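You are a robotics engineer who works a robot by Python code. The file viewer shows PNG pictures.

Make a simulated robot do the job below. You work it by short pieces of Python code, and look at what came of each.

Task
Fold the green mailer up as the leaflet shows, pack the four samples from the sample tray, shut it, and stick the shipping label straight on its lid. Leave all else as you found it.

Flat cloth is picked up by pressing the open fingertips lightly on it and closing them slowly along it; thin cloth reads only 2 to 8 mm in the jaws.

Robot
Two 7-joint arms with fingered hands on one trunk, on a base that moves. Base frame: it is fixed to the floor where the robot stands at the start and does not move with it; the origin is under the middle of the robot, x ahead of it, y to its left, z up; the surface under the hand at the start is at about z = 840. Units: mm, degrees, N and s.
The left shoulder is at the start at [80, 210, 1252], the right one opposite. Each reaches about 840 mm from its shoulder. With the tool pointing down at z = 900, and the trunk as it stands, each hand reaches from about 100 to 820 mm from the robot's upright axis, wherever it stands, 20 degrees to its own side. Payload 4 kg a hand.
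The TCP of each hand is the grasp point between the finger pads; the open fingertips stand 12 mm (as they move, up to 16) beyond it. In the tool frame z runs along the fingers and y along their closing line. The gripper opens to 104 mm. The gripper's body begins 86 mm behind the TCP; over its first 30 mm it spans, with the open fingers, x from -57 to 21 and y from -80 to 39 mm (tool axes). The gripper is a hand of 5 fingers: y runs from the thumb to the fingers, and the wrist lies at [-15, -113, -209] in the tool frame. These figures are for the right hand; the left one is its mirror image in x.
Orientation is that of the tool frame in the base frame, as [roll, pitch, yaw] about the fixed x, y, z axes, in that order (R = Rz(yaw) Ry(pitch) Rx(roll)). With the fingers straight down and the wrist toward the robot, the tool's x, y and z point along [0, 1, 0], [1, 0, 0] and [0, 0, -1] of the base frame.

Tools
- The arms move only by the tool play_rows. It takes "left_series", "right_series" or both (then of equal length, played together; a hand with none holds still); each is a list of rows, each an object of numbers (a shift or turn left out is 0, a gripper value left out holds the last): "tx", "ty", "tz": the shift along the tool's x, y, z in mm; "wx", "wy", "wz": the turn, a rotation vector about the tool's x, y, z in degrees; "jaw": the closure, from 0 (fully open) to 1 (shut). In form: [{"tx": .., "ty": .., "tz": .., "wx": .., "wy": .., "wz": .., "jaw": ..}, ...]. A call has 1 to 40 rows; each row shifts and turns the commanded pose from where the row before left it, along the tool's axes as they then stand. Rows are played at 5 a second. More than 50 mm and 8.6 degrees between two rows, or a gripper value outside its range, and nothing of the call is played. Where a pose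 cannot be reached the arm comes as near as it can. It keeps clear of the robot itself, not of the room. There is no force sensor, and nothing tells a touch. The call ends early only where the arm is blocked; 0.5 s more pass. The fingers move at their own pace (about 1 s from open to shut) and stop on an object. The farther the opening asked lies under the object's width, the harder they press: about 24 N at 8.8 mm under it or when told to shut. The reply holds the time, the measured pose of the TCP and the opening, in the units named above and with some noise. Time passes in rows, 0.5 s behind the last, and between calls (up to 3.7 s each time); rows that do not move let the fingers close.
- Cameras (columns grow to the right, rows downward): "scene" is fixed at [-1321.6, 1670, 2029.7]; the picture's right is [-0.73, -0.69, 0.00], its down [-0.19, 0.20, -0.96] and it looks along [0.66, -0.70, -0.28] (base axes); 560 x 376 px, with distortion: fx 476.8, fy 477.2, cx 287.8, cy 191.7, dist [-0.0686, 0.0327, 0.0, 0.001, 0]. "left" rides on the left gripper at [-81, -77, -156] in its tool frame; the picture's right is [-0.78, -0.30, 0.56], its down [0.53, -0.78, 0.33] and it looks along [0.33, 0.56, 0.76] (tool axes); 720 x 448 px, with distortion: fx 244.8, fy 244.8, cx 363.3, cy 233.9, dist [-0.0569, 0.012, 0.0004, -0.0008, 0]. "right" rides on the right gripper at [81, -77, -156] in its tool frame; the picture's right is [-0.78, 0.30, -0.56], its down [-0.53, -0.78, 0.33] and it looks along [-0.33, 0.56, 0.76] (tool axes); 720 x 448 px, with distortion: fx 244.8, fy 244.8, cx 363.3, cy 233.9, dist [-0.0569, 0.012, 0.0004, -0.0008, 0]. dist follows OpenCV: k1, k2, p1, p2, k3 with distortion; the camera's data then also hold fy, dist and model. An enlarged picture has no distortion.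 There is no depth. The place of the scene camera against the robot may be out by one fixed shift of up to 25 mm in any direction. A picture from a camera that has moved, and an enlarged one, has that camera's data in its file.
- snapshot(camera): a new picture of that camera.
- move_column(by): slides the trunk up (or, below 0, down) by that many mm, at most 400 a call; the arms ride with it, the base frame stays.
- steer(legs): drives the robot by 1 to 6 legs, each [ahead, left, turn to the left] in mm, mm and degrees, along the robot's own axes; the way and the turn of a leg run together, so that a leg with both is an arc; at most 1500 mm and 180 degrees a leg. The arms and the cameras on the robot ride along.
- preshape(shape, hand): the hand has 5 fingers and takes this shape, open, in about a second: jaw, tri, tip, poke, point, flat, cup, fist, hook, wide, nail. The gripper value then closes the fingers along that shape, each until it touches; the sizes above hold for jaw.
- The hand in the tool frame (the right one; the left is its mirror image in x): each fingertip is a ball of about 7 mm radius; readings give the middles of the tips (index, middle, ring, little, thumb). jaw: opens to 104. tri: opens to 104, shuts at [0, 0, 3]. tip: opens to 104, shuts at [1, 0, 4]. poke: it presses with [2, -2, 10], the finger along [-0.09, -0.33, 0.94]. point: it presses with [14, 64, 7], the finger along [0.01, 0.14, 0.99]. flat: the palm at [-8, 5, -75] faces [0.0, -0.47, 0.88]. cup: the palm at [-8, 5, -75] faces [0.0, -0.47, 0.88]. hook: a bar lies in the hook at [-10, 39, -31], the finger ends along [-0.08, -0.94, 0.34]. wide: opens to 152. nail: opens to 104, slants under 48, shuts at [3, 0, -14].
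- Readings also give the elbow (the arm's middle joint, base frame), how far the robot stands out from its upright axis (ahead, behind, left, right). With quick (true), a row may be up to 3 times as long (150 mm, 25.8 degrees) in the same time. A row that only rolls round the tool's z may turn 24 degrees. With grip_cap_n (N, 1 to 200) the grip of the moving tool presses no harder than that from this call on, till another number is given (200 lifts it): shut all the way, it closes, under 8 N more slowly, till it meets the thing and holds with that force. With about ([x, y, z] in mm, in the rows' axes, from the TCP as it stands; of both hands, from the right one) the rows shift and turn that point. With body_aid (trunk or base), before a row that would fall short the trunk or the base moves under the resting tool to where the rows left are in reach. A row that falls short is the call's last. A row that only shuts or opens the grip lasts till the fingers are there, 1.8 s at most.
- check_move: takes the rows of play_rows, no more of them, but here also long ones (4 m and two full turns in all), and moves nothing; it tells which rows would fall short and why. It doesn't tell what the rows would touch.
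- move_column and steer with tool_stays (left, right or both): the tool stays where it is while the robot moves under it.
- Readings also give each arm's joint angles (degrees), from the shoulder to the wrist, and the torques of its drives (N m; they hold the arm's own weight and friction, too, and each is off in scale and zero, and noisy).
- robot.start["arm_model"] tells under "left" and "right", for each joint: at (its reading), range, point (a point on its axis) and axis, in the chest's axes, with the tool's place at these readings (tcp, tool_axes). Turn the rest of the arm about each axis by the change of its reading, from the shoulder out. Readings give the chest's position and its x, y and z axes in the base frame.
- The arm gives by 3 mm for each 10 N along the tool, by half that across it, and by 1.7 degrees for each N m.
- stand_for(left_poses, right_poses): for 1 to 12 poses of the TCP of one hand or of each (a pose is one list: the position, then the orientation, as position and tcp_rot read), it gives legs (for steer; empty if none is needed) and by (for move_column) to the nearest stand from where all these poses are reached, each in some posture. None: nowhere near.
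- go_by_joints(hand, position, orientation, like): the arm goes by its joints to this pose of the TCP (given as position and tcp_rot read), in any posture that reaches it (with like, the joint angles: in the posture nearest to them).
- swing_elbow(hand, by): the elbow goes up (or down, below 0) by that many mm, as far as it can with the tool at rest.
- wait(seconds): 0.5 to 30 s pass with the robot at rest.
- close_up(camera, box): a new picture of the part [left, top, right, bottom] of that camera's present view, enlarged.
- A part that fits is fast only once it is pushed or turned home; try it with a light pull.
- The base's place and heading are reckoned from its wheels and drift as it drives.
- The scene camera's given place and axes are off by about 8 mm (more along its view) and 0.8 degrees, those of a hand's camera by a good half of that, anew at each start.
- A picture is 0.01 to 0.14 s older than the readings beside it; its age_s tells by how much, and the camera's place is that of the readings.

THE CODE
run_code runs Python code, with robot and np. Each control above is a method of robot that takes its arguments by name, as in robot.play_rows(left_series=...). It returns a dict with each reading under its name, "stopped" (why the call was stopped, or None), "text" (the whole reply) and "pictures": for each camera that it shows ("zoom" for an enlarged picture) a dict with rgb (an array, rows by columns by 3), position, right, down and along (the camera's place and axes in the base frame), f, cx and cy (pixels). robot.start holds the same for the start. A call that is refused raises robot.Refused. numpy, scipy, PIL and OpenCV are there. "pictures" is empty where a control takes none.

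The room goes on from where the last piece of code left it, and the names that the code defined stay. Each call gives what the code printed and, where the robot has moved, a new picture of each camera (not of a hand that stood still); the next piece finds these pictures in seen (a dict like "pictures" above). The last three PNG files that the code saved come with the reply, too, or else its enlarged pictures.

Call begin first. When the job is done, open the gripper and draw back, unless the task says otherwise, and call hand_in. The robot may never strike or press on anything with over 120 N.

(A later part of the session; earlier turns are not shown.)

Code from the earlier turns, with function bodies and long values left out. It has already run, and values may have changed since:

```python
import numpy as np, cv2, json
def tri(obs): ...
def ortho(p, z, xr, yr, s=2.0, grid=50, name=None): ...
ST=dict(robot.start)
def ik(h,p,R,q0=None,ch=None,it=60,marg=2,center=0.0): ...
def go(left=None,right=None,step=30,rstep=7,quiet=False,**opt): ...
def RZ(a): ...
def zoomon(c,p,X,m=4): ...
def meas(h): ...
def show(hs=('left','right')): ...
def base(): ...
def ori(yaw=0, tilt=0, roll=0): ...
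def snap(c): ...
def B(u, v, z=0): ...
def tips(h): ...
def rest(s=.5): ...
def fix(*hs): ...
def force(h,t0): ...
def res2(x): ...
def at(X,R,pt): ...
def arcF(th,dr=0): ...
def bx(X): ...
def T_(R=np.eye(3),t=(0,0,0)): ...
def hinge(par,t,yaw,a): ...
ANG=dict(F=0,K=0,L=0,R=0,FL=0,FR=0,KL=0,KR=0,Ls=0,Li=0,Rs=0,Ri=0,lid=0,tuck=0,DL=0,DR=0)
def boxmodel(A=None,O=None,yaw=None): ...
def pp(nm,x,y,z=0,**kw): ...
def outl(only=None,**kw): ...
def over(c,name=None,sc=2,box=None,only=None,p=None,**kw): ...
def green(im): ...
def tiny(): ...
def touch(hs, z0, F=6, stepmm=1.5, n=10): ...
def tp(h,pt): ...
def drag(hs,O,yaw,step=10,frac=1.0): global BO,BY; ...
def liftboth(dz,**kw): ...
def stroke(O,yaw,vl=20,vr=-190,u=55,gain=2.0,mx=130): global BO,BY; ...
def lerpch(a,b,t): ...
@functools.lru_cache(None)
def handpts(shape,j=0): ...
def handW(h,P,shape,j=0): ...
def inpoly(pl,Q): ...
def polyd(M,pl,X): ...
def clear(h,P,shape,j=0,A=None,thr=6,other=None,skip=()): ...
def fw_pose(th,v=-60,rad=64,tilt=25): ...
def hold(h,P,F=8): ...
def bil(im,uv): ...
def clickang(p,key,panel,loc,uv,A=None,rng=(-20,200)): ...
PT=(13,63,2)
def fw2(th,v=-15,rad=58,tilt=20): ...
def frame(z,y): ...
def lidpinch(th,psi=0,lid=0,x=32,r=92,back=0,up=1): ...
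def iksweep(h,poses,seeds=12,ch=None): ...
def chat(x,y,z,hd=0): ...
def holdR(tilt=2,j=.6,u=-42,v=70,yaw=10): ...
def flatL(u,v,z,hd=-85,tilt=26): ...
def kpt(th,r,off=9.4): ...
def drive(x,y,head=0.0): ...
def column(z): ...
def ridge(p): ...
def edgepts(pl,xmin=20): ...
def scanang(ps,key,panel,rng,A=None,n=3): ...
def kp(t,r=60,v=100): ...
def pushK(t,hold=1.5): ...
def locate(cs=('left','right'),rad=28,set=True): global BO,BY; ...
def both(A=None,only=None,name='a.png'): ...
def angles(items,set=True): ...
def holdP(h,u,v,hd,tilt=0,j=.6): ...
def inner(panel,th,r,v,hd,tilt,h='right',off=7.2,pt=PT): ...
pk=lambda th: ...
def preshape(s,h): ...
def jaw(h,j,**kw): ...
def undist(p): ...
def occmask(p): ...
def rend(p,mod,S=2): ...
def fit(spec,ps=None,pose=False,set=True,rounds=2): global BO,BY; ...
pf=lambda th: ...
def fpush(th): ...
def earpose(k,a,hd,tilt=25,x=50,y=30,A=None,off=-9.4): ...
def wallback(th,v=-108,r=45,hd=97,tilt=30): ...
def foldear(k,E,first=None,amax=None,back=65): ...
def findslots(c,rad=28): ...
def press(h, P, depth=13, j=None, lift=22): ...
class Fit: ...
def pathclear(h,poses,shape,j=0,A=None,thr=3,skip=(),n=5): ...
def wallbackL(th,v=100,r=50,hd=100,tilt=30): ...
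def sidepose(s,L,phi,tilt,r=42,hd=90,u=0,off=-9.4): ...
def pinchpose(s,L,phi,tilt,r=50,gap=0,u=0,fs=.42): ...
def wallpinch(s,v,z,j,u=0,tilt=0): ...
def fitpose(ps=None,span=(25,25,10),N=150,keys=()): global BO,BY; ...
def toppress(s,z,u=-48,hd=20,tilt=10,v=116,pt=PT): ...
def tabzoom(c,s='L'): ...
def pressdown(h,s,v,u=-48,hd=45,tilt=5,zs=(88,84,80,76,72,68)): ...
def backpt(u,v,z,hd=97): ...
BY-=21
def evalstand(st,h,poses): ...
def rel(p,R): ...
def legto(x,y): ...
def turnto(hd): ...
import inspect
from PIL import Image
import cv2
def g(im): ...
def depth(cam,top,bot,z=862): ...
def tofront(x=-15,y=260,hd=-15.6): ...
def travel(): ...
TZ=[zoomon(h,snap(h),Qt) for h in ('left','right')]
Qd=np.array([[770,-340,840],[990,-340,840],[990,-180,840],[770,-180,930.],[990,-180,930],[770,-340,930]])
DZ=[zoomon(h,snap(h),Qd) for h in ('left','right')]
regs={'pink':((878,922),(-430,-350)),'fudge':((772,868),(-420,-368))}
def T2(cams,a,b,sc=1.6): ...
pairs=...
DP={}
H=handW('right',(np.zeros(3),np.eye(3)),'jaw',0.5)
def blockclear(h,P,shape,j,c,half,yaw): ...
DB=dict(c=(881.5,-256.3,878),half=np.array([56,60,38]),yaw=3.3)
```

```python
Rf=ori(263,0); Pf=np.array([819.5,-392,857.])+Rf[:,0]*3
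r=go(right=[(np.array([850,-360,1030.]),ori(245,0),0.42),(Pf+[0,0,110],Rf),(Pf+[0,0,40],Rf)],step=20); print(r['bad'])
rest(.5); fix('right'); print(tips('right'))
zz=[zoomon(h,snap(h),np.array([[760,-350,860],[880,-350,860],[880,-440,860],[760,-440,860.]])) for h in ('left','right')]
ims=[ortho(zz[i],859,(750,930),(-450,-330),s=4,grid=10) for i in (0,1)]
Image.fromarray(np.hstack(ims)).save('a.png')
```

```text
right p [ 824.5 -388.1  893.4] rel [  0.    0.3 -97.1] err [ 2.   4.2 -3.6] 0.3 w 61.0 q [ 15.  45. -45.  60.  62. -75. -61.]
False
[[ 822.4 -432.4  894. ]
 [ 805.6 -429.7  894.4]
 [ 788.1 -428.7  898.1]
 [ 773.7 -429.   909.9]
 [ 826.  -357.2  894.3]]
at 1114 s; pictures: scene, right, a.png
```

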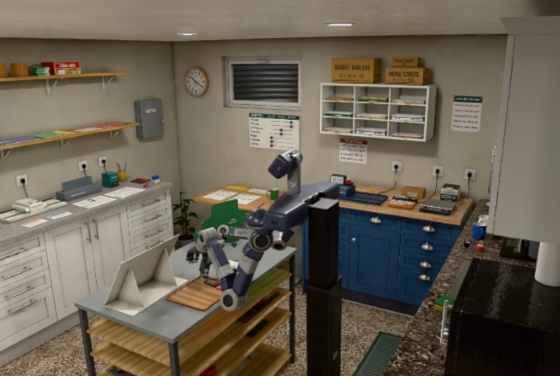

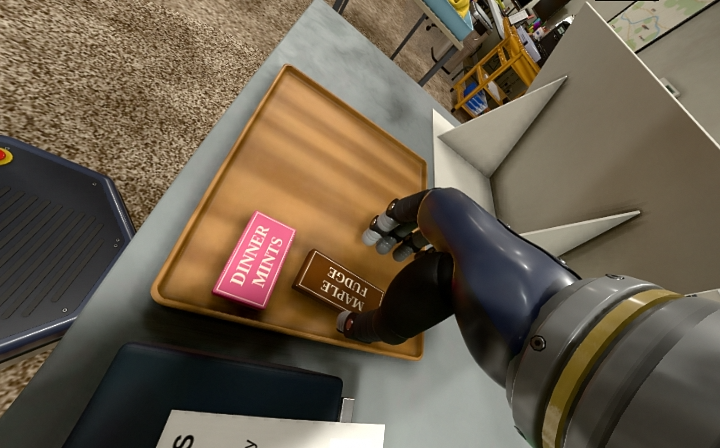

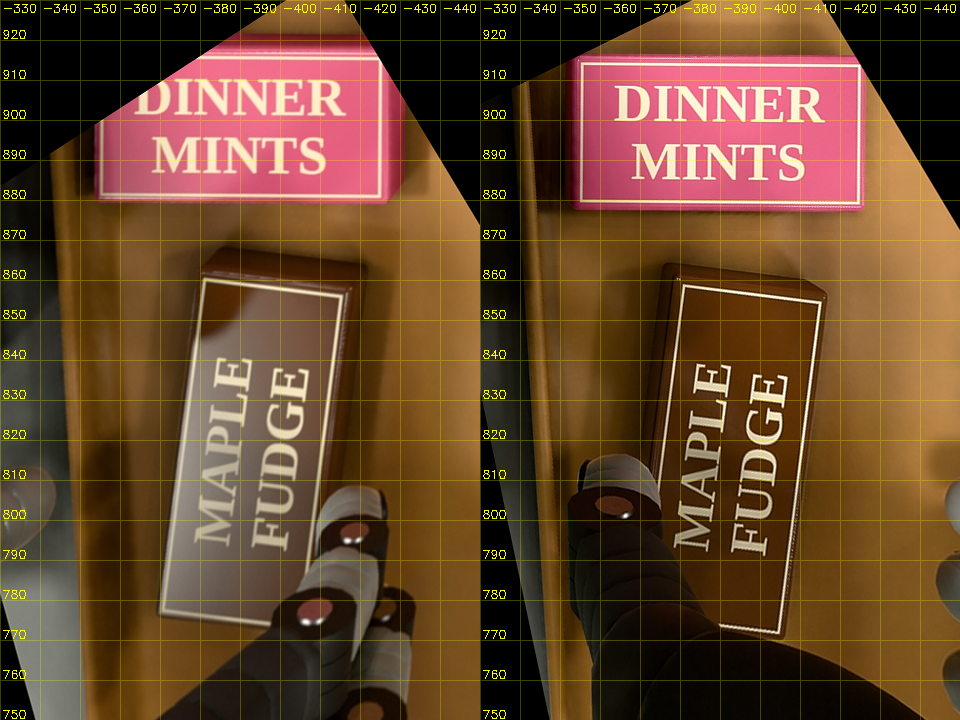

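```python
G=np.array([819.3,-395,856.5])
r=go(right=[(G+[0,0,18],Rf,0.51)],step=10); rest(.5); fix('right')
t0=np.array(ST['right_joint torques'])
r=go(right=[(G,Rf)],step=5); rest(.5); print(tips('right'),force('right',t0))
r=go(right=[(G+[0,1.5,0],Rf)]); jaw('right',0.9,grip_cap_n=15); rest(.6); show(); GF=meas('right')
r=go(right=[(G+[0,0,40],Rf)],step=8); rest(.5)
z2=zoomon('left',snap('left'),np.array([[760,-350,860],[880,-350,860],[880,-440,860],[760,-440,920.]])); Image.fromarray(z2['rgb']).save('b.png')
if ST['right_grip_width']>30:
    r=go(right=[(G+[10,-10,140],Rf),rel([470,-170,1060],ori(25,5))],step=20)
    Rp=ori(180.3,0); Pp=np.array([898.5,-389+3,857.])
    r=go(left=[(Pp+[0,-60,130],ori(170,0),0.4),(Pp+[0,0,40],Rp)],step=20); rest(.5); fix('left'); print(tips('left'))
    zz=[zoomon(h,snap(h),np.array([[860,-340,860],[940,-340,860],[940,-440,860],[860,-440,860.]])) for h in ('left','right')]
    ims=[ortho(zz[i],859,(850,950),(-450,-330),s=4,grid=10) for i in (0,1)]
    Image.fromarray(np.hstack(ims)).save('a.png')
```

```text
right p [ 819.7 -397.5  875.6] rel [  0.1  -0.5 -97.1] err [ 0.4 -2.5  1.1] 0.5 w 50.0 q [ 12.  44. -44.  56.  62. -71. -64.]
right p [ 818.3 -395.4  855.5] rel [ -0.1   0.1 -97.1] err [-1.  -0.4 -1. ] 0.2 w 50.6 q [ 12.  44. -46.  52.  64. -68. -66.]
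[[ 820.4 -427.8  851.7]
 [ 803.5 -427.1  851.2]
 [ 786.5 -425.1  855.7]
 [ 771.4 -425.4  867.4]
 [ 822.9 -363.1  852.5]] [-0.7 -0.6 -0.4]
right p [ 817.8 -393.   855.3] rel [ -0.1   0.1 -97.1] err [-1.5  0.5 -1.2] 0.2 w 50.6 q [ 12.  44. -46.  53.  64. -69. -66.]
left p [ 916.1 -583.5 1048.4] rel [  0.1  -5.1 157.8] err [-1.   0.1 -1.6] 0.3 w 101.4 q [ 39.  28. -41. 119.  30. -95.  -4.]
right p [ 817.9 -393.1  855.2] rel [ -0.2   0.1 -97.1] err [-1.4  0.4 -1.3] 0.2 w 34.5 q [ 12.  44. -46.  53.  64. -69. -66.]
right p [ 818.6 -395.5  896.5] rel [ -0.2   0.1 -97.1] err [-0.7 -0.5  0. ] 0.2 w 33.4 q [ 14.  46. -45.  58.  63. -74. -61.]
right p [ 902.9 -245.  1059.1] rel [  -0.3   -5.  -152.4] err [ 0.7 -1.  -0.9] 0.3 w 33.3 q [ 42.  30. -40. 119.  35. -96.  -6.]
left p [ 899.4 -386.   896.1] rel [  -0.2   -0.1 -179.5] err [ 0.9 -0.  -0.9] 0.3 w 62.4 q [ -0.  26. -53.  89.  -9. -82.  52.]
[[ 860.9 -378.8  892.9]
 [ 859.1 -396.1  893.7]
 [ 859.3 -411.6  896.3]
 [ 857.5 -428.9  909.1]
 [ 937.7 -384.7  893.3]]
at 1132 s; pictures: scene, right, left, b.png, a.png
```

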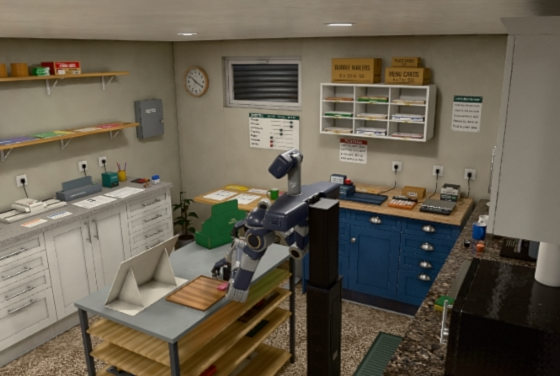

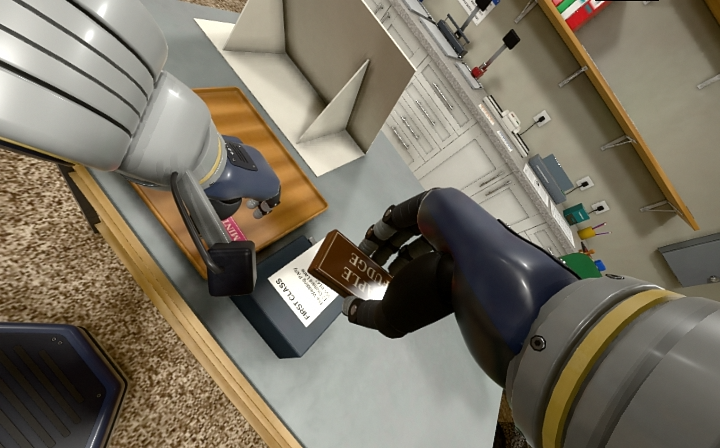

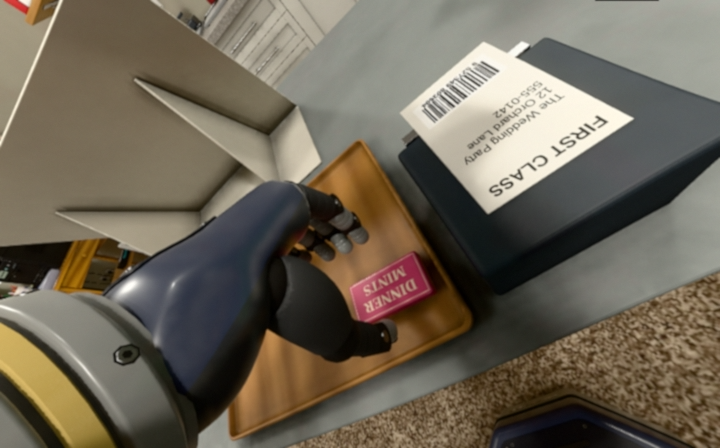

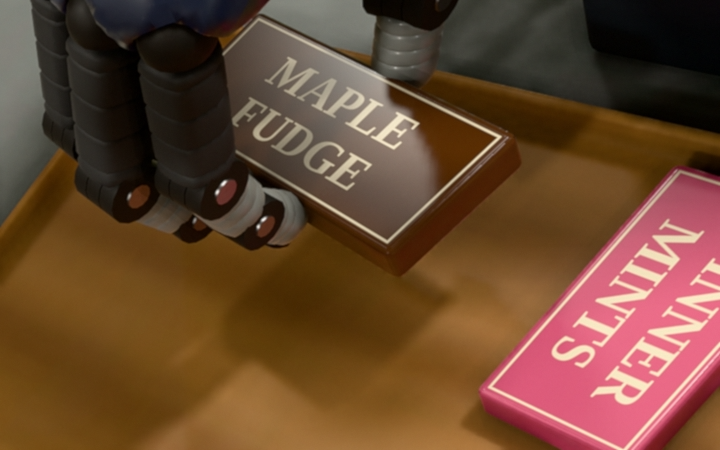

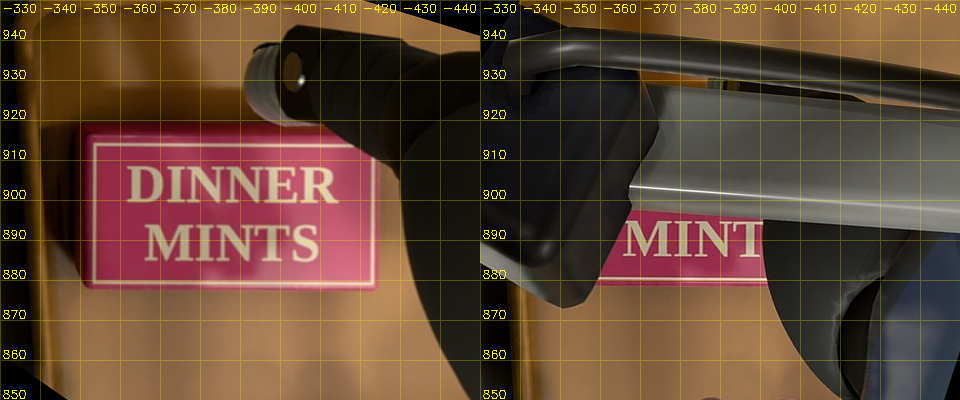

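```python
G=np.array([897,-386,857.])
r=go(left=[(G+[0,0,18],Rp,0.45)],step=10); rest(.5); fix('left')
t0=np.array(ST['left_joint torques'])
r=go(left=[(G,Rp)],step=5); rest(.5); print(tips('left'),force('left',t0))
jaw('left',0.9,grip_cap_n=15); rest(.6); show(); GP=meas('left')
r=go(left=[(G+[0,0,40],Rp)],step=8); rest(.5)
if ST['left_grip_width']>30:
    r=go(left=[(G+[0,-30,130],Rp),rel([440,190,1090],ori(-15,12))],right=[meas('right'),rel([440,-190,1090],ori(15,12))],step=20,rstep=5)
    column(1420); show(); print(ST['stands out'],ST['left_elbow'][2],ST['right_elbow'][2])
```

```text
left p [ 897.1 -386.4  873.2] rel [  -0.1    0.  -179.5] err [ 0.1 -0.4 -1.8] 0.2 w 56.4 q [  1.  26. -55.  86.  -9. -78.  54.]
left p [ 897.3 -384.6  857.6] rel [   0.2   -0.2 -179.7] err [0.3 1.4 0.6] 0.3 w 56.4 q [  1.  24. -55.  83. -10. -75.  54.]
[[ 861.3 -378.1  853.6]
 [ 862.7 -395.1  853.1]
 [ 861.1 -411.   857.2]
 [ 860.3 -427.3  870.6]
 [ 933.7 -384.4  854.5]] [-0.1  0.6  0.4]
left p [ 897.3 -384.4  858. ] rel [   0.2   -0.2 -179.7] err [0.3 1.6 1. ] 0.3 w 33.6 q [  1.  24. -55.  83. -10. -75.  54.]
right p [ 902.8 -244.9 1059.1] rel [  -0.3   -5.  -152.4] err [ 0.6 -1.  -0.9] 0.3 w 32.3 q [ 42.  30. -40. 119.  35. -96.  -5.]
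left p [ 895.9 -384.6  897.4] rel [   0.1   -0.2 -179.8] err [-1.1  1.4  0.4] 0.2 w 33.7 q [ -0.  27. -53.  88.  -8. -82.  52.]
left p [ 946.5 -600.6 1091.2] rel [  0.2 -12.  167.2] err [-1.4  1.7  1.2] 0.4 w 33.7 q [ 42.  25. -39. 132.  26. -99.   2.]
right p [ 930.3 -222.1 1089.9] rel [  -0.4  -12.2 -162. ] err [-1.1  0.6 -0.1] 0.6 w 32.6 q [ 46.  24. -38. 131.  29. -98.  -2.]
left p [ 944.8 -601.  1220.1] rel [  0.1 -12.  167.2] err [0. 0. 0.] 0.0 w 32.6 q [  42.   26.  -39.  132.   26. -100.    3.]
right p [ 929.2 -223.7 1219.4] rel [  -0.4  -12.2 -161.9] err [0. 0. 0.] 0.0 w 33.1 q [ 47.  24. -39. 131.  30. -98.  -1.]
[500.0, 270.0, 363.0, 352.0] 1141.4 1140.0
at 1146 s; pictures: scene, right, left
```

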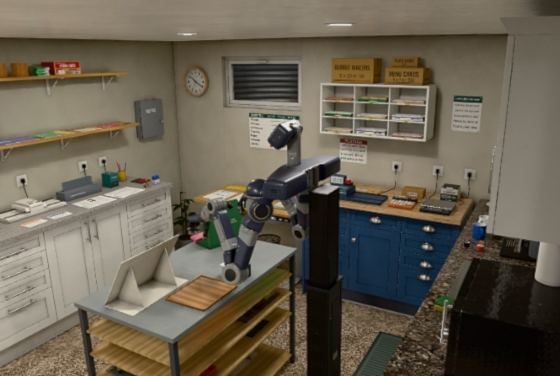

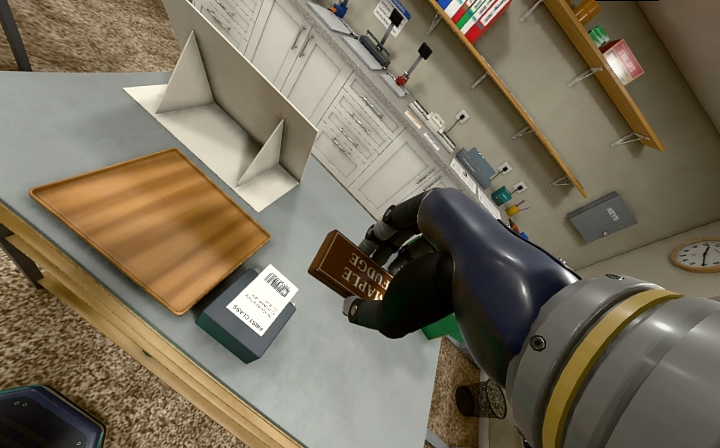

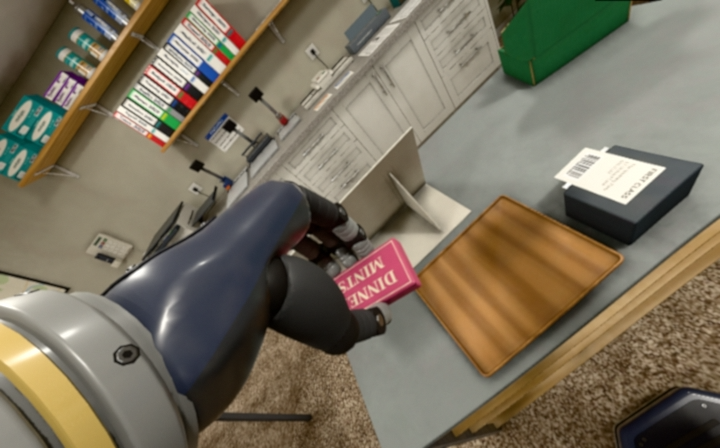

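```python
turnto(-90); legto(1385,680); legto(1110,690); turnto(0); legto(-50,675); legto(-75,540); legto(-75,225); turnto(-14); legto(-5,215); print(base())
r=go(left=[rel([390,190,1220],ori(-25,5))],right=[rel([390,-190,1220],ori(25,5))],step=15,rstep=4)
column(1270); rest(.5); show()
fitpose(span=(35,35,6),N=200); fitpose(span=(6,6,2),N=100,keys=('lid',)); both()
```

```text
(array([ -9.4, 216.7]), -14.100000000000023)
left p [ 411.5  309.4 1222.4] rel [  0.1  -5.2 -38.9] err [-3.6  3.4  2.4] 0.3 w 32.0 q [  46.   28.  -34.  135.   41. -111.   -4.]
right p [ 320.4  -60.7 1221.6] rel [ 0.1 -5.1 10.9] err [-2.2  1.9  1.6] 0.1 w 31.8 q [  48.   29.  -37.  134.   42. -110.   -2.]
left p [ 413.9  308.8 1075.1] rel [  0.1  -5.2 -38.9] err [ 0.5 -0.1 -0.5] 0.1 w 32.0 q [  47.   28.  -35.  135.   41. -111.   -4.]
right p [ 321.9  -61.1 1073.8] rel [ 0.1 -5.1 10.9] err [ 0.5 -0.  -0.4] 0.0 w 31.8 q [  48.   29.  -38.  134.   42. -110.   -2.]
fitpose [456.   89.5] -12.8 {} 1607
fitpose [456.   89.6] -12.8 {'lid': -1.9} 1609
at 1182 s; pictures: scene, right, left, a.png
```

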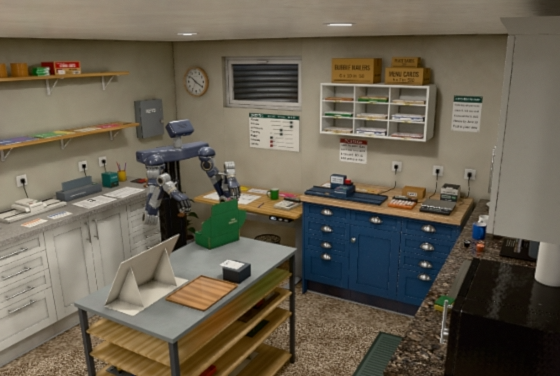

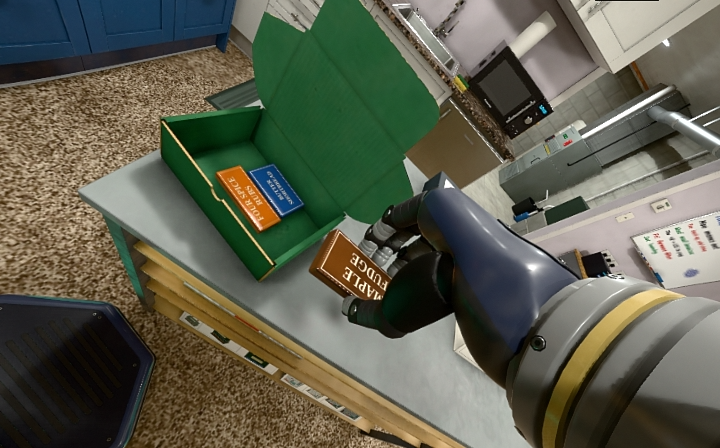

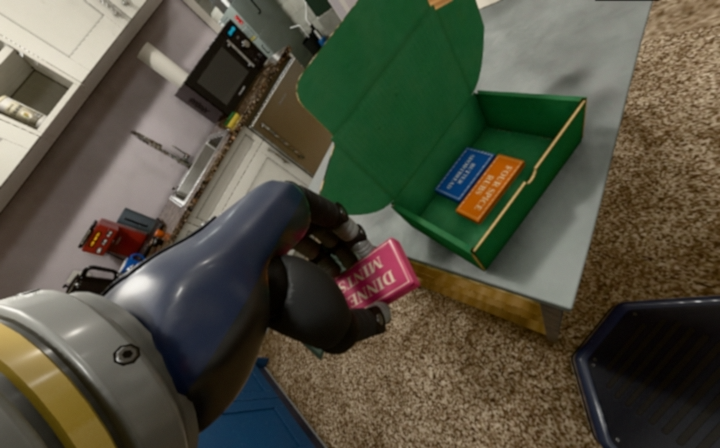

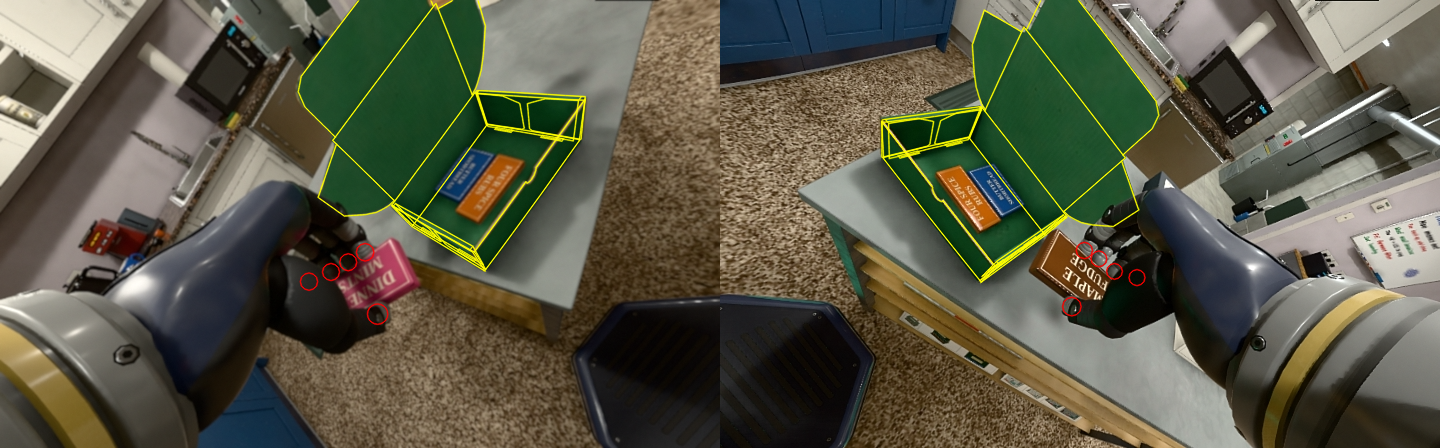

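```python
RR=ori(BY+90,0); RL=ori(BY-90,0)
print(clear('right',(B(7,-29,30),RR),'jaw',0.5,thr=15)); print(clear('left',(B(9,29,33),RL),'jaw',0.5,thr=15))
r=go(right=[(B(-50,-110,200),ori(BY+60,0)),(B(5,-29,115),RR),(B(6,-29,50),RR)],step=20); rest(.5); fix('right')
t0=np.array(ST['right_joint torques'])
for z in (38,34,31,28,25):
    r=go(right=[(B(6,-29,z),RR)],step=3,quiet=True); rest(.5); f=force('right',t0); print(z,bx(meas('right')[0]),f)
    if bx(meas('right')[0])[2]-z>2.5 and f[2]<-2.5: break
z=zoomon('left',snap('left'),np.array([B(-40,-65,0),B(70,65,0),B(-40,65,35),B(70,-65,55)])); Image.fromarray(z['rgb']).save('a.png')
```

```text
right p [455.3  62.1 889.5] rel [-0.1  0.1 77.3] err [-0.2  2.1 -1. ] 0.2 w 31.8 q [ 21.  40. -49.  73.  62. -84. -64.]
38 [  8.4 -30.7  39.4] [-0.6  0.1 -3.8]
34 [  7.1 -28.9  37. ] [-1.3  0.3 -6.7]
at 1190 s; pictures: scene, right, a.png
```

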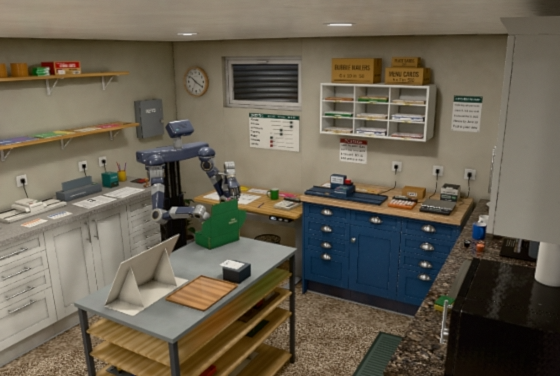

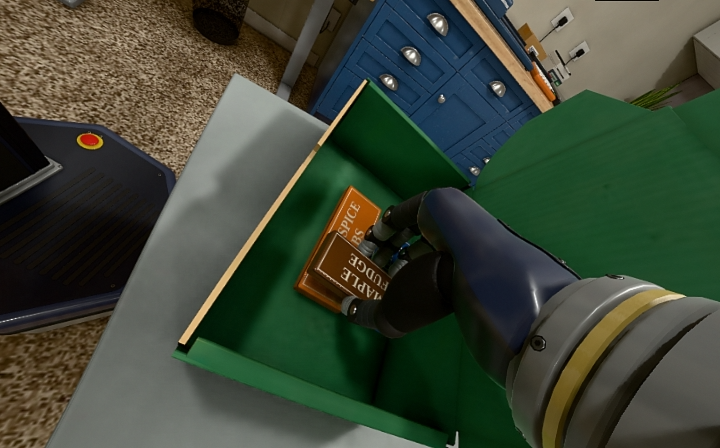

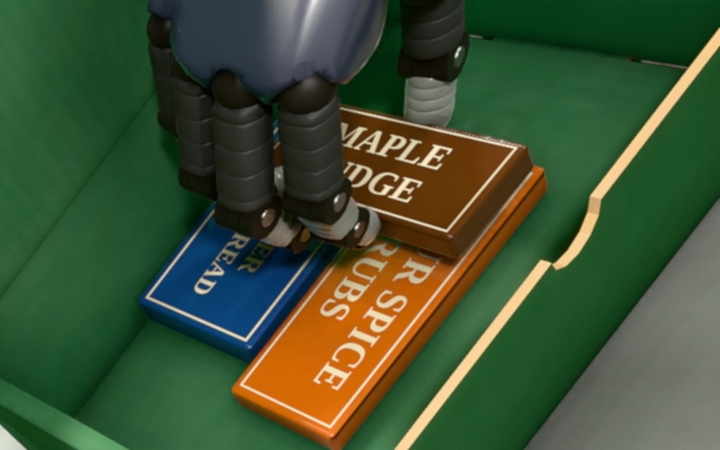

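```python
r=go(right=[(B(6,-29,36),RR)]); jaw('right',0.47); rest(.5)
r=go(right=[(B(6,-29,60),RR),(B(0,-29,125),RR),(B(-90,-200,210),ori(BY+35,5),0.)],step=20)
R0=ori(BY,0); print(clear('left',(B(0,30,33),R0),'jaw',0.45,thr=15))
r=go(left=[(B(-40,70,180),ori(BY-10,0)),(B(-2,30,115),R0),(B(-1,30,55),R0)],step=20); rest(.5); fix('left')
t0=np.array(ST['left_joint torques'])
for z in (42,38,35,32,29,26):
    r=go(left=[(B(-1,30,z),R0)],step=3,quiet=True); rest(.5); f=force('left',t0); print(z,bx(meas('left')[0]),f)
    if bx(meas('left')[0])[2]-z>2.5 and f[2]<-2.5: break
z=zoomon('right',snap('right'),np.array([B(-40,-65,0),B(70,75,0),B(-40,75,35),B(70,-65,55)])); Image.fromarray(z['rgb']).save('a.png')
```

```text
right p [456.2  58.6 878.4] rel [-0.6 -0.1 77.2] err [ 0.8 -1.4  1.9] 0.6 w 31.4 q [ 21.  39. -49.  72.  62. -82. -66.]
right p [ 323.7  -87.9 1050.8] rel [-0.1 -4.9 22.2] err [-0.3 -2.4  0.3] 0.1 w 101.5 q [  54.   26.  -35.  126.   51. -107.  -21.]

left p [460.  118.2 894.1] rel [  0.    0.3 -13.2] err [-1.7 -0.9 -1.4] 0.5 w 32.4 q [ 11.  23. -55.  96.  -7. -84.  46.]
42 [-0.8 29.8 41.9] [-2.4  1.   1.4]
38 [-1.  30.6 38.3] [-2.7  1.2  1.8]
35 [-1.8 32.2 36. ] [-2.4  0.8  1.2]
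32 [-1.2 30.5 32.5] [-1.9  0.2 -1.2]
29 [-1.8 29.6 33.3] [-1.8  1.3 -5.3]
at 1208 s; pictures: scene, right, left, a.png
```

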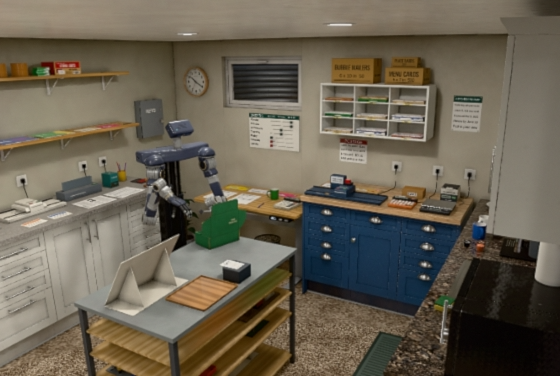

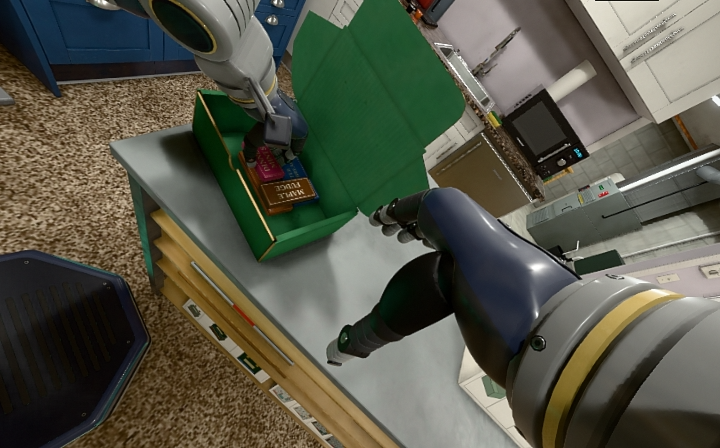

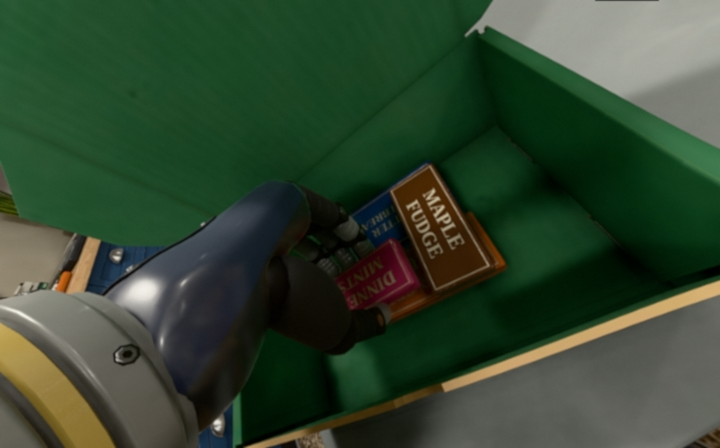

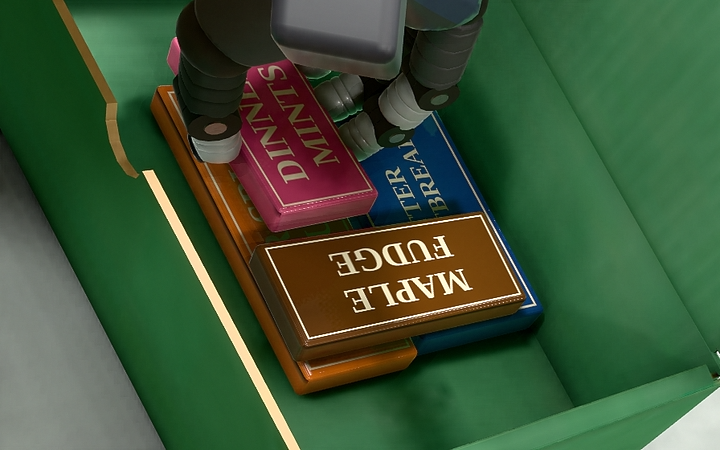

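```python
r=go(left=[(B(-1,30,33),R0)]); jaw('left',0.45); rest(.5)
r=go(left=[(B(-1,30,60),R0),(B(-5,30,125),R0),(B(-90,190,210),ori(BY-35,5),0.)],step=20); rest(.5)
fitpose(span=(6,6,2),N=100,keys=('lid',)); both()
ims2=[zoomon(h,snap(h),np.array([B(-76,-120,0),B(76,120,0),B(-76,120,55),B(76,-120,55)])) for h in ('left','right')]
Image.fromarray(np.hstack([z['rgb'] for z in ims2])).save('b.png')
bm=boxmodel(ANG); print(type(bm), list(bm.keys()))
for k in ('lid','tuck','DL','DR','K','F'):
    try: print(k, np.round(bx(np.array(bm[k] if not isinstance(bm[k],tuple) else bm[k][0])),1).tolist())
    except Exception as e: print(k,e,bm[k])
```

```text
left p [462.3 118.7 874. ] rel [  0.3  -0.5 -12.7] err [ 0.6 -0.4  0.5] 0.6 w 32.7 q [ 13.  22. -58.  94.  -9. -80.  48.]
left p [ 407.9  296.7 1050.2] rel [  0.2  -5.4 -47.5] err [-2.5  1.9 -0.3] 0.5 w 96.3 q [  50.   22.  -38.  132.   43. -107.  -14.]
fitpose [457.5  90.8] -13.0 {'lid': -2.2} 1516
<class 'dict'> ['base', 'slot11', 'slot1-1', 'slot-11', 'slot-1-1', 'F', 'K', 'FL', 'FR', 'KL', 'KR', 'L', 'Ls', 'Li', 'R', 'Rs', 'Ri', 'lid', 'tuck', 'DL', 'DR']
lid operands could not be broadcast together with shapes (4,4) (3,)  (array([[  0.1,   0.2,  -1. , 533.7],
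       [ -0. ,   1. ,   0.2,  73.2],
       [  1. ,   0. ,   0.1, 921.1],
       [  0. ,   0. ,   0. ,   1. ]]), [(0, -110), (148.8, -110), (148.8, 110), (0, 110)])
tuck operands could not be broadcast together with shapes (4,4) (3,)  (array([[   0.1,    0.2,   -1. ,  542.3],
       [  -0. ,    1. ,    0.2,   71.3],
       [   1. ,    0. ,    0.1, 1069.6],
       [   0. ,    0. ,    0. ,    1. ]]), [(0, -104.8), (50, -104.8), (65, -98), (71.6, -84), (71.6, 84), (65, 98), (50, 104.8), (0, 104.8)])
DL operands could not be broadcast together with shapes (4,4) (3,)  (array([[  0.2,  -0.1,  -1. , 558.4],
       [  1. ,   0. ,   0.2, 180.4],
       [  0. ,  -1. ,   0.1, 921.1],
       [  0. ,   0. ,   0. ,   1. ]]), array([[   0. ,   -2. ],
       [  12. ,   -4.5],
       [  22. ,  -10. ],
       [  34. ,  -18. ],
       [  48. ,  -34. ],
       [  68.8,  -65. ],
       [  68.8, -118. ],
       [   0. , -142. ]]))
DR operands could not be broadcast together with shapes (4,4) (3,)  (array([[ -0.2,   0.1,  -1. , 509.1],
       [ -1. ,  -0. ,   0.2, -34. ],
       [  0. ,   1. ,   0.1, 921.1],
       [  0. ,   0. ,   0. ,   1. ]]), array([[  0. ,   2. ],
       [ 12. ,   4.5],
       [ 22. ,  10. ],
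       [ 34. ,  18. ],
       [ 48. ,  34. ],
       [ 68.8,  65. ],
       [ 68.8, 118. ],
       [  0. , 142. ]]))
K operands could not be broadcast together with shapes (4,4) (3,)  (array([[  0. ,   0.2,  -1. , 532.1],
       [ -0. ,   1. ,   0.2,  73.6],
       [  1. ,   0. ,   0. , 842.7],
       [  0. ,   0. ,   0. ,   1. ]]), [(0, -118), (78.4, -118), (78.4, 118), (0, 118)])
F operands could not be broadcast together with shapes (4,4) (3,)  (array([[ -0. ,  -0.2,   1. , 382.8],
       [  0. ,  -1. ,  -0.2, 108. ],
       [  1. ,   0. ,   0. , 842.7],
       [  0. ,   0. ,   0. ,   1. ]]), [(0, -118), (78, -118), (78, -11), (np.float64(77.99124040618193), np.float64(-10.999996512250181)), (np.float64(72.49494342090973), np.float64(-9.52335823441579)), (np.float64(68.4722609615399), np.float64(-5.497471129074127)), (np.float64(67.0), np.float64(-2.4424906541753444e-15)), (np.float64(68.4722609615399), np.float64(5.497471129074125)), (np.float64(72.49494342090973), np.float64(9.523358234415788)), (np.float64(77.99124040618193), np.float64(10.999996512250181)), (78, 118), (0, 118)])
at 1218 s; pictures: scene, left, a.png, b.png
```

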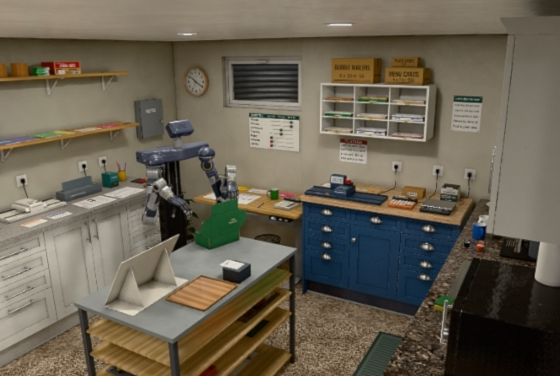

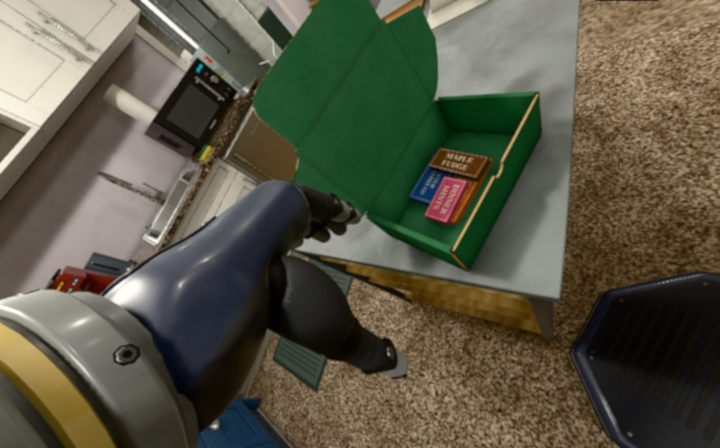

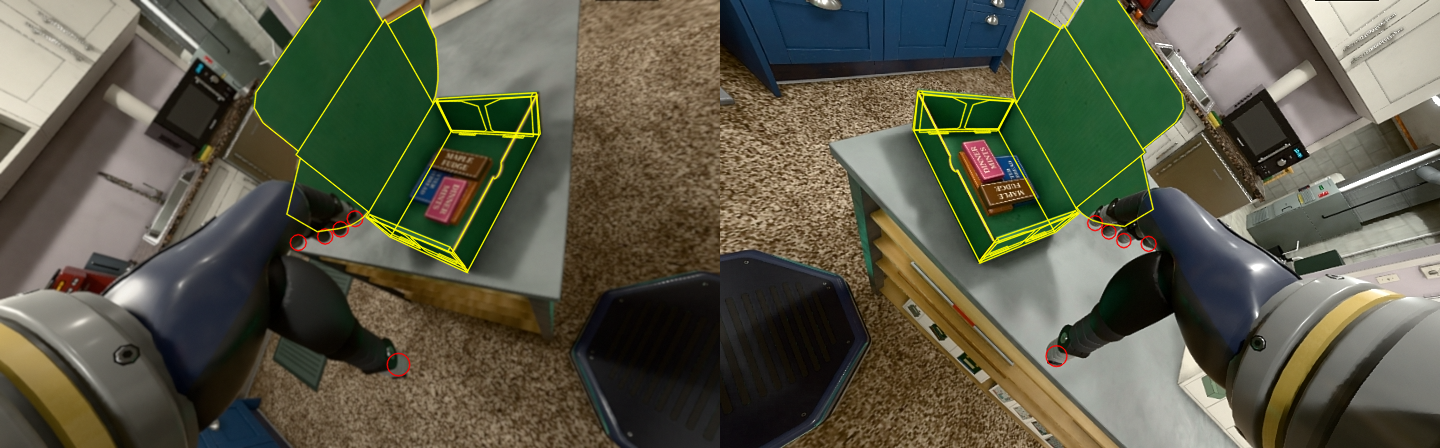

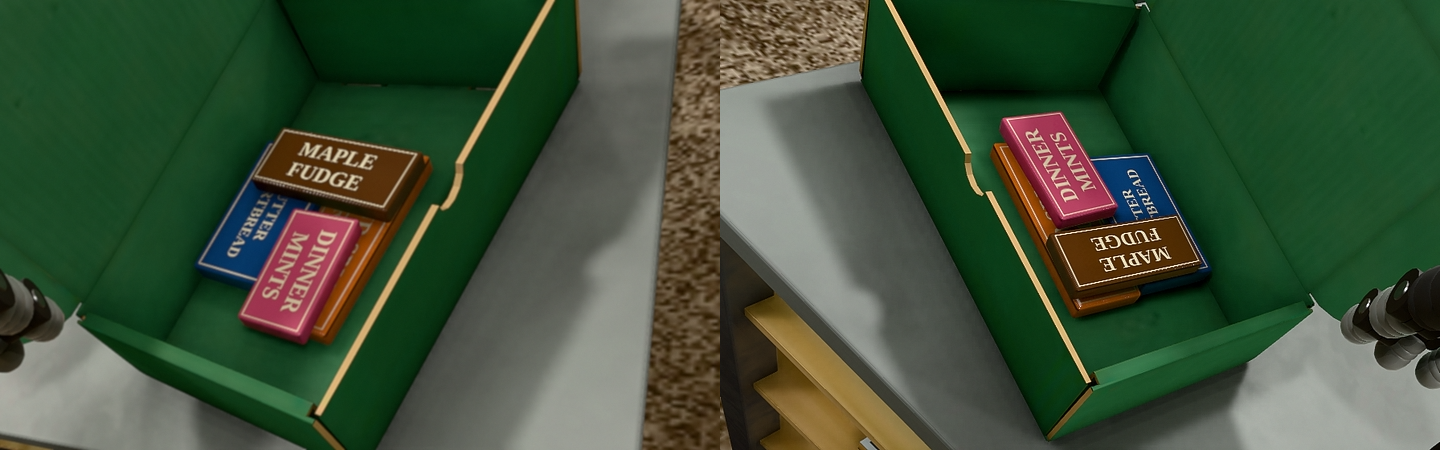

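```python
print(ST['trunk travel left (down, up)'], ST['chest position'], base(), bx(np.r_[base()[0],840]))
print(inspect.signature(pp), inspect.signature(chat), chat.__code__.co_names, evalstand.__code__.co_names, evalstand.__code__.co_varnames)
def AA(**k):
    A=dict(ANG); A.update(k); return A
def dustpose(s,phi,d=52,x=92,yaw=None,tilt=35,roll=0,off=8.5,A=None):
    h='left' if s>0 else 'right'; k='DL' if s>0 else 'DR'
    A=dict(ANG if A is None else A); A[k]=phi
    X=pp(k,d,-s*x,-off,A=A)
    if yaw is None: yaw=np.interp(phi,[0,45,135],[-95,-85,-40])
    R=ori(BY+s*yaw,tilt,s*roll)
    return at(X,R,tp(h,PT)),A
for tilt in (20,35,50):
  print('tilt',tilt)
  for phi in (0,30,60,90,115,137):
    P,A=dustpose(1,phi,tilt=tilt)
    hold=(pp('tuck',27,40,0),ori(BY,0))
    print(phi,bx(P[0]),clear('left',P,'point',0,A=A,thr=8))
print(clear('right',hold,'jaw',1,thr=10),'|',clear('right',hold,'jaw',0.6,thr=10))
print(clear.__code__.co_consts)
```

```text
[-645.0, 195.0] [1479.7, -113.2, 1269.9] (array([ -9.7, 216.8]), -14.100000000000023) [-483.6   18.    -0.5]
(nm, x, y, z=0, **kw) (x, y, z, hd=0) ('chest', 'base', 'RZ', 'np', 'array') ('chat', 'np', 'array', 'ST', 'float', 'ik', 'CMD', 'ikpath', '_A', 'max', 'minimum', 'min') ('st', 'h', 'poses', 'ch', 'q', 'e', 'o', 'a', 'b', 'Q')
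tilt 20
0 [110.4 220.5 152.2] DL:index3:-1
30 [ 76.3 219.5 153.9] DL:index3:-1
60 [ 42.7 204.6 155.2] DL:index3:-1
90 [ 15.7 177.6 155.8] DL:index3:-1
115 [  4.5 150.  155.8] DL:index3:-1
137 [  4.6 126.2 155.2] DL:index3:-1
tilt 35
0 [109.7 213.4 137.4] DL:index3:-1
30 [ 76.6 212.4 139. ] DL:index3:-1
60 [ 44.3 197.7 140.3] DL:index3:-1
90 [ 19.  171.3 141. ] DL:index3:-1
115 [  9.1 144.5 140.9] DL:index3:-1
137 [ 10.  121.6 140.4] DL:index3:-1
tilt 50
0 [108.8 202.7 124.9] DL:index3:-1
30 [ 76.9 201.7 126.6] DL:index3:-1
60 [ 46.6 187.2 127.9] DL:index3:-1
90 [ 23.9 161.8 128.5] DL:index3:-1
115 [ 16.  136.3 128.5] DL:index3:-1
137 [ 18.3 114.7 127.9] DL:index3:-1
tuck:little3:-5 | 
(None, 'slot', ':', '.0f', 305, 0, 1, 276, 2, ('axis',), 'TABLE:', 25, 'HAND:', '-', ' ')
at 1218 s; pictures: none, as the robot has not moved
```

```python
def tuckpose(phi,lid,v,r=47,A=None):
    A=dict(ANG if A is None else A); A['tuck']=phi; A['lid']=lid
    X=pp('tuck',r,v,0,A=A); al=phi+lid+(A['K']-90)
    R=ori(BY,al)
    return at(X,R,np.array([0,0,3.5])),A
def test(h,poses,ch):
    q=np.array(ST[h+'_joint angles'],float); out=[]
    for P in poses:
        q,e=ik(h,P[0],P[1],q0=q,ch=ch); out.append((np.round(q),round(e,1)))
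    return out
for du,cz in [(-484,1400),(-440,1400),(-440,1450)]:
    S=B(du,10,0); ch=chat(S[0],S[1],cz,BY)
    print('stand',du,cz,S)
    for q,e in test('right',[tuckpose(0,-2,40)[0]],ch): print(' hold',q,e)
    for q,e in test('left',[dustpose(1,p,tilt=30)[0] for p in (0,45,90,137)],ch): print(' push',q,e)
    for q,e in test('left',[tuckpose(p,l,-10)[0] for p,l in ((0,-2),(30,-8),(60,-15),(90,-22),(113,-28))],ch): print(' tuck',q,e)
```

```text
stand -484 1400 [-12.  209.  840.5]
 hold [ -5.  53. -44.  74.  11. -90.  46.] 0.0
 push [  22.   62.  -37.    4.   94.  -93. -124.] 31.2
 push [  32.   49.  -37.   26.   94.  -92. -112.] 0.0
 push [ 52.  20. -40.  71.  80. -76. -88.] 0.0
 push [ 55.  -4. -42.  91.  61. -55. -76.] 0.1
 tuck [ -3.  51. -44.  76.  11. -91.  45.] 0.1
 tuck [  4.  37. -56.  91. -16. -77.  56.] 0.1
 tuck [ 11.  23. -67.  88. -54. -59.  76.] 0.0
 tuck [ 10.  21. -74.  67. -93. -64. 115.] 0.0
 tuck [-10.  30. -71.  36. -99. -85. 140.] 0.0
stand -440 1400 [ 30.9 199.2 840.5]
 hold [ -4.  48. -46.  85.   8. -96.  49.] 0.0
 push [  23.   60.  -37.    4.   93.  -98. -125.] 7.8
 push [  41.   39.  -39.   44.   89.  -94. -105.] 0.1
 push [ 59.  11. -40.  80.  74. -82. -89.] 0.0
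 push [ 63. -16. -39.  98.  57. -64. -84.] 0.1
 tuck [ -2.  47. -46.  87.   8. -96.  48.] 0.0
 tuck [  6.  32. -60.  99. -20. -82.  56.] 0.1
 tuck [ 17.  16. -74.  95. -59. -61.  75.] 0.0
 tuck [ 19.  14. -81.  74. -99. -64. 113.] 0.0
 tuck [  -3.   24.  -76.   46. -103.  -87.  134.] 0.0
stand -440 1450 [ 30.9 199.2 840.5]
 hold [ -3.  42. -48.  82.   5. -89.  50.] 0.0
 push [  23.   56.  -38.    4.   94.  -93. -129.] 24.1
 push [  37.   41.  -40.   30.   92.  -91. -116.] 0.2
 push [ 59.  11. -42.  70.  76. -78. -98.] 0.2
 push [ 65. -15. -39.  88.  61. -61. -94.] 0.1
 tuck [ -1.  41. -48.  84.   5. -89.  48.] 0.1
 tuck [  7.  25. -61.  94. -26. -73.  59.] 0.2
 tuck [ 16.  10. -70.  87. -69. -55.  83.] 0.2
 tuck [   9.   15.  -75.   62. -102.  -68.  122.] 0.0
 tuck [-22.  27. -68.  24. -96. -93. 146.] 0.0
at 1218 s; pictures: none, as the robot has not moved
```

```python
S=B(-440,0,0); ch=chat(S[0],S[1],1390,BY)
for (y0,tl) in [(-80,20),(-70,20),(-60,15),(-70,10),(-50,10)]:
    print('yaw0',y0,'tilt',tl)
    q=np.array(ST['left_joint angles'],float)
    for phi in (0,25,50,90,115,137):
        yaw=np.interp(phi,[0,45,135],[y0,y0,-40])
        P,A=dustpose(1,phi,d=55,x=97,yaw=yaw,tilt=tl)
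        q,e=ik('left',P[0],P[1],q0=q,ch=ch)
        print('  ',phi,np.round(q),round(e,1),clear('left',P,'point',0,A=A,thr=8))
```

```text
yaw0 -80 tilt 20
   0 [ 40.  43. -37.  49.  82. -90. -95.] 0.0 DL:index2:-4
   25 [ 45.  39. -38.  57.  80. -92. -93.] 0.0 DL:index3:-1
   50 [ 49.  32. -39.  66.  77. -92. -89.] 0.0 DL:index3:-1
   90 [ 59.  11. -41.  91.  63. -85. -76.] 0.1 DL:index3:-1
   115 [ 61.  -2. -41. 101.  52. -78. -70.] 0.2 DL:index3:-1
   137 [ 60. -11. -43. 106.  43. -69. -64.] 0.1 DL:index3:-1
yaw0 -70 tilt 20
   0 [ 46.  35. -37.  62.  77. -85. -86.] 0.0 DL:index2:-6
   25 [ 50.  31. -38.  68.  75. -88. -85.] 0.0 DL:index3:-1
   50 [ 54.  25. -39.  76.  72. -88. -82.] 0.0 DL:index3:-1
   90 [ 61.   6. -40.  95.  59. -83. -74.] 0.0 DL:index3:-1
   115 [ 61.  -4. -41. 103.  50. -77. -69.] 0.1 DL:index3:-1
   137 [ 60. -11. -43. 106.  43. -69. -64.] 0.0 DL:index3:-1
yaw0 -60 tilt 15
   0 [ 50.  28. -39.  76.  67. -81. -73.] 0.0 DL:index2:-8
   25 [ 54.  24. -39.  81.  65. -84. -73.] 0.0 DL:index2:-3
   50 [ 57.  18. -40.  88.  61. -86. -72.] 0.0 DL:index3:-1
   90 [ 61.   3. -41. 101.  50. -82. -66.] 0.0 DL:index3:-1
   115 [ 59.  -4. -43. 106.  43. -77. -61.] 0.0 DL:index3:-1
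   137 [ 57.  -7. -45. 108.  37. -71. -55.] 0.0 DL:index3:-1
yaw0 -70 tilt 10
   0 [ 45.  37. -40.  68.  68. -87. -77.] 0.0 DL:index2:-6
   25 [ 49.  33. -40.  74.  67. -89. -76.] 0.0 DL:index2:-1
   50 [ 52.  27. -41.  82.  64. -90. -73.] 0.0 DL:index3:-1
   90 [ 57.  11. -44.  99.  50. -86. -62.] 0.0 DL:index3:-1
   115 [ 57.   2. -45. 106.  40. -80. -55.] 0.1 DL:index3:-1
   137 [ 54.  -2. -48. 109.  32. -74. -46.] 0.0 DL:index3:-1
yaw0 -50 tilt 10
   0 [ 52.  22. -40.  87.  55. -79. -60.] 0.0 DL:index2:-8
   25 [ 56.  18. -40.  92.  53. -82. -61.] 0.0 DL:index2:-5
   50 [ 58.  12. -41.  97.  50. -84. -61.] 0.0 DL:index3:-1
   90 [ 59.   2. -42. 106.  41. -82. -57.] 0.1 DL:index3:-1
   115 [ 56.  -2. -45. 109.  36. -78. -52.] 0.0 DL:index3:-1
   137 [ 54.  -2. -47. 109.  32. -74. -46.] 0.0 DL:index3:-1
at 1218 s; pictures: none, as the robot has not moved
```

```python
column(1390); drive(S[0],S[1],BY)
r=go(left=[(B(-70,230,260),ori(BY-45,10))],right=[(B(-60,-170,330),ori(BY+25,0))],step=20); rest(.5)
fitpose(span=(8,8,2),N=120,keys=('lid',))
Ph=tuckpose(0,ANG['lid'],40,r=30)[0]; print(bx(Ph[0]))
Rh=ori(BY,0)
up=Ph[0]+[0,0,70]
path=[(B(-10,-40,345),ori(BY+10,0),0.55),(up,Rh)]
print(pathclear('right',[meas('right')]+[p[:2] for p in path]+[(Ph[0],Rh)],'jaw',0.55))
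r=go(right=path,step=20); rest(.5); fix('right'); both()
```

```text
None (array([ 30.3, 186.6]), -14.300000000000011)
left p [ 439.   331.1 1101.2] rel [  0.2 -10.3 -58. ] err [-1.8  0.5  0.7] 0.4 w 96.3 q [  69.    5.  -32.  123.   52. -107.  -55.]
right p [ 358.9  -59.7 1172.3] rel [ 0.  -0.1 12.1] err [-2.   1.7  1.8] 0.1 w 101.5 q [  43.   28.  -43.  133.   35. -112.    2.]
fitpose [457.5  90.7] -12.6 {'lid': -2.7} 1163
[ 90.6  40.  262.5]
path right clear
[]
right p [ 551.7  112.2 1176. ] rel [ -0.   -0.1 -12.5] err [-3.   2.2  3. ] 0.1 w 46.7 q [  -7.   56.  -46.   87.   12. -102.   51.]
at 1234 s; pictures: scene, right, left, a.png
```

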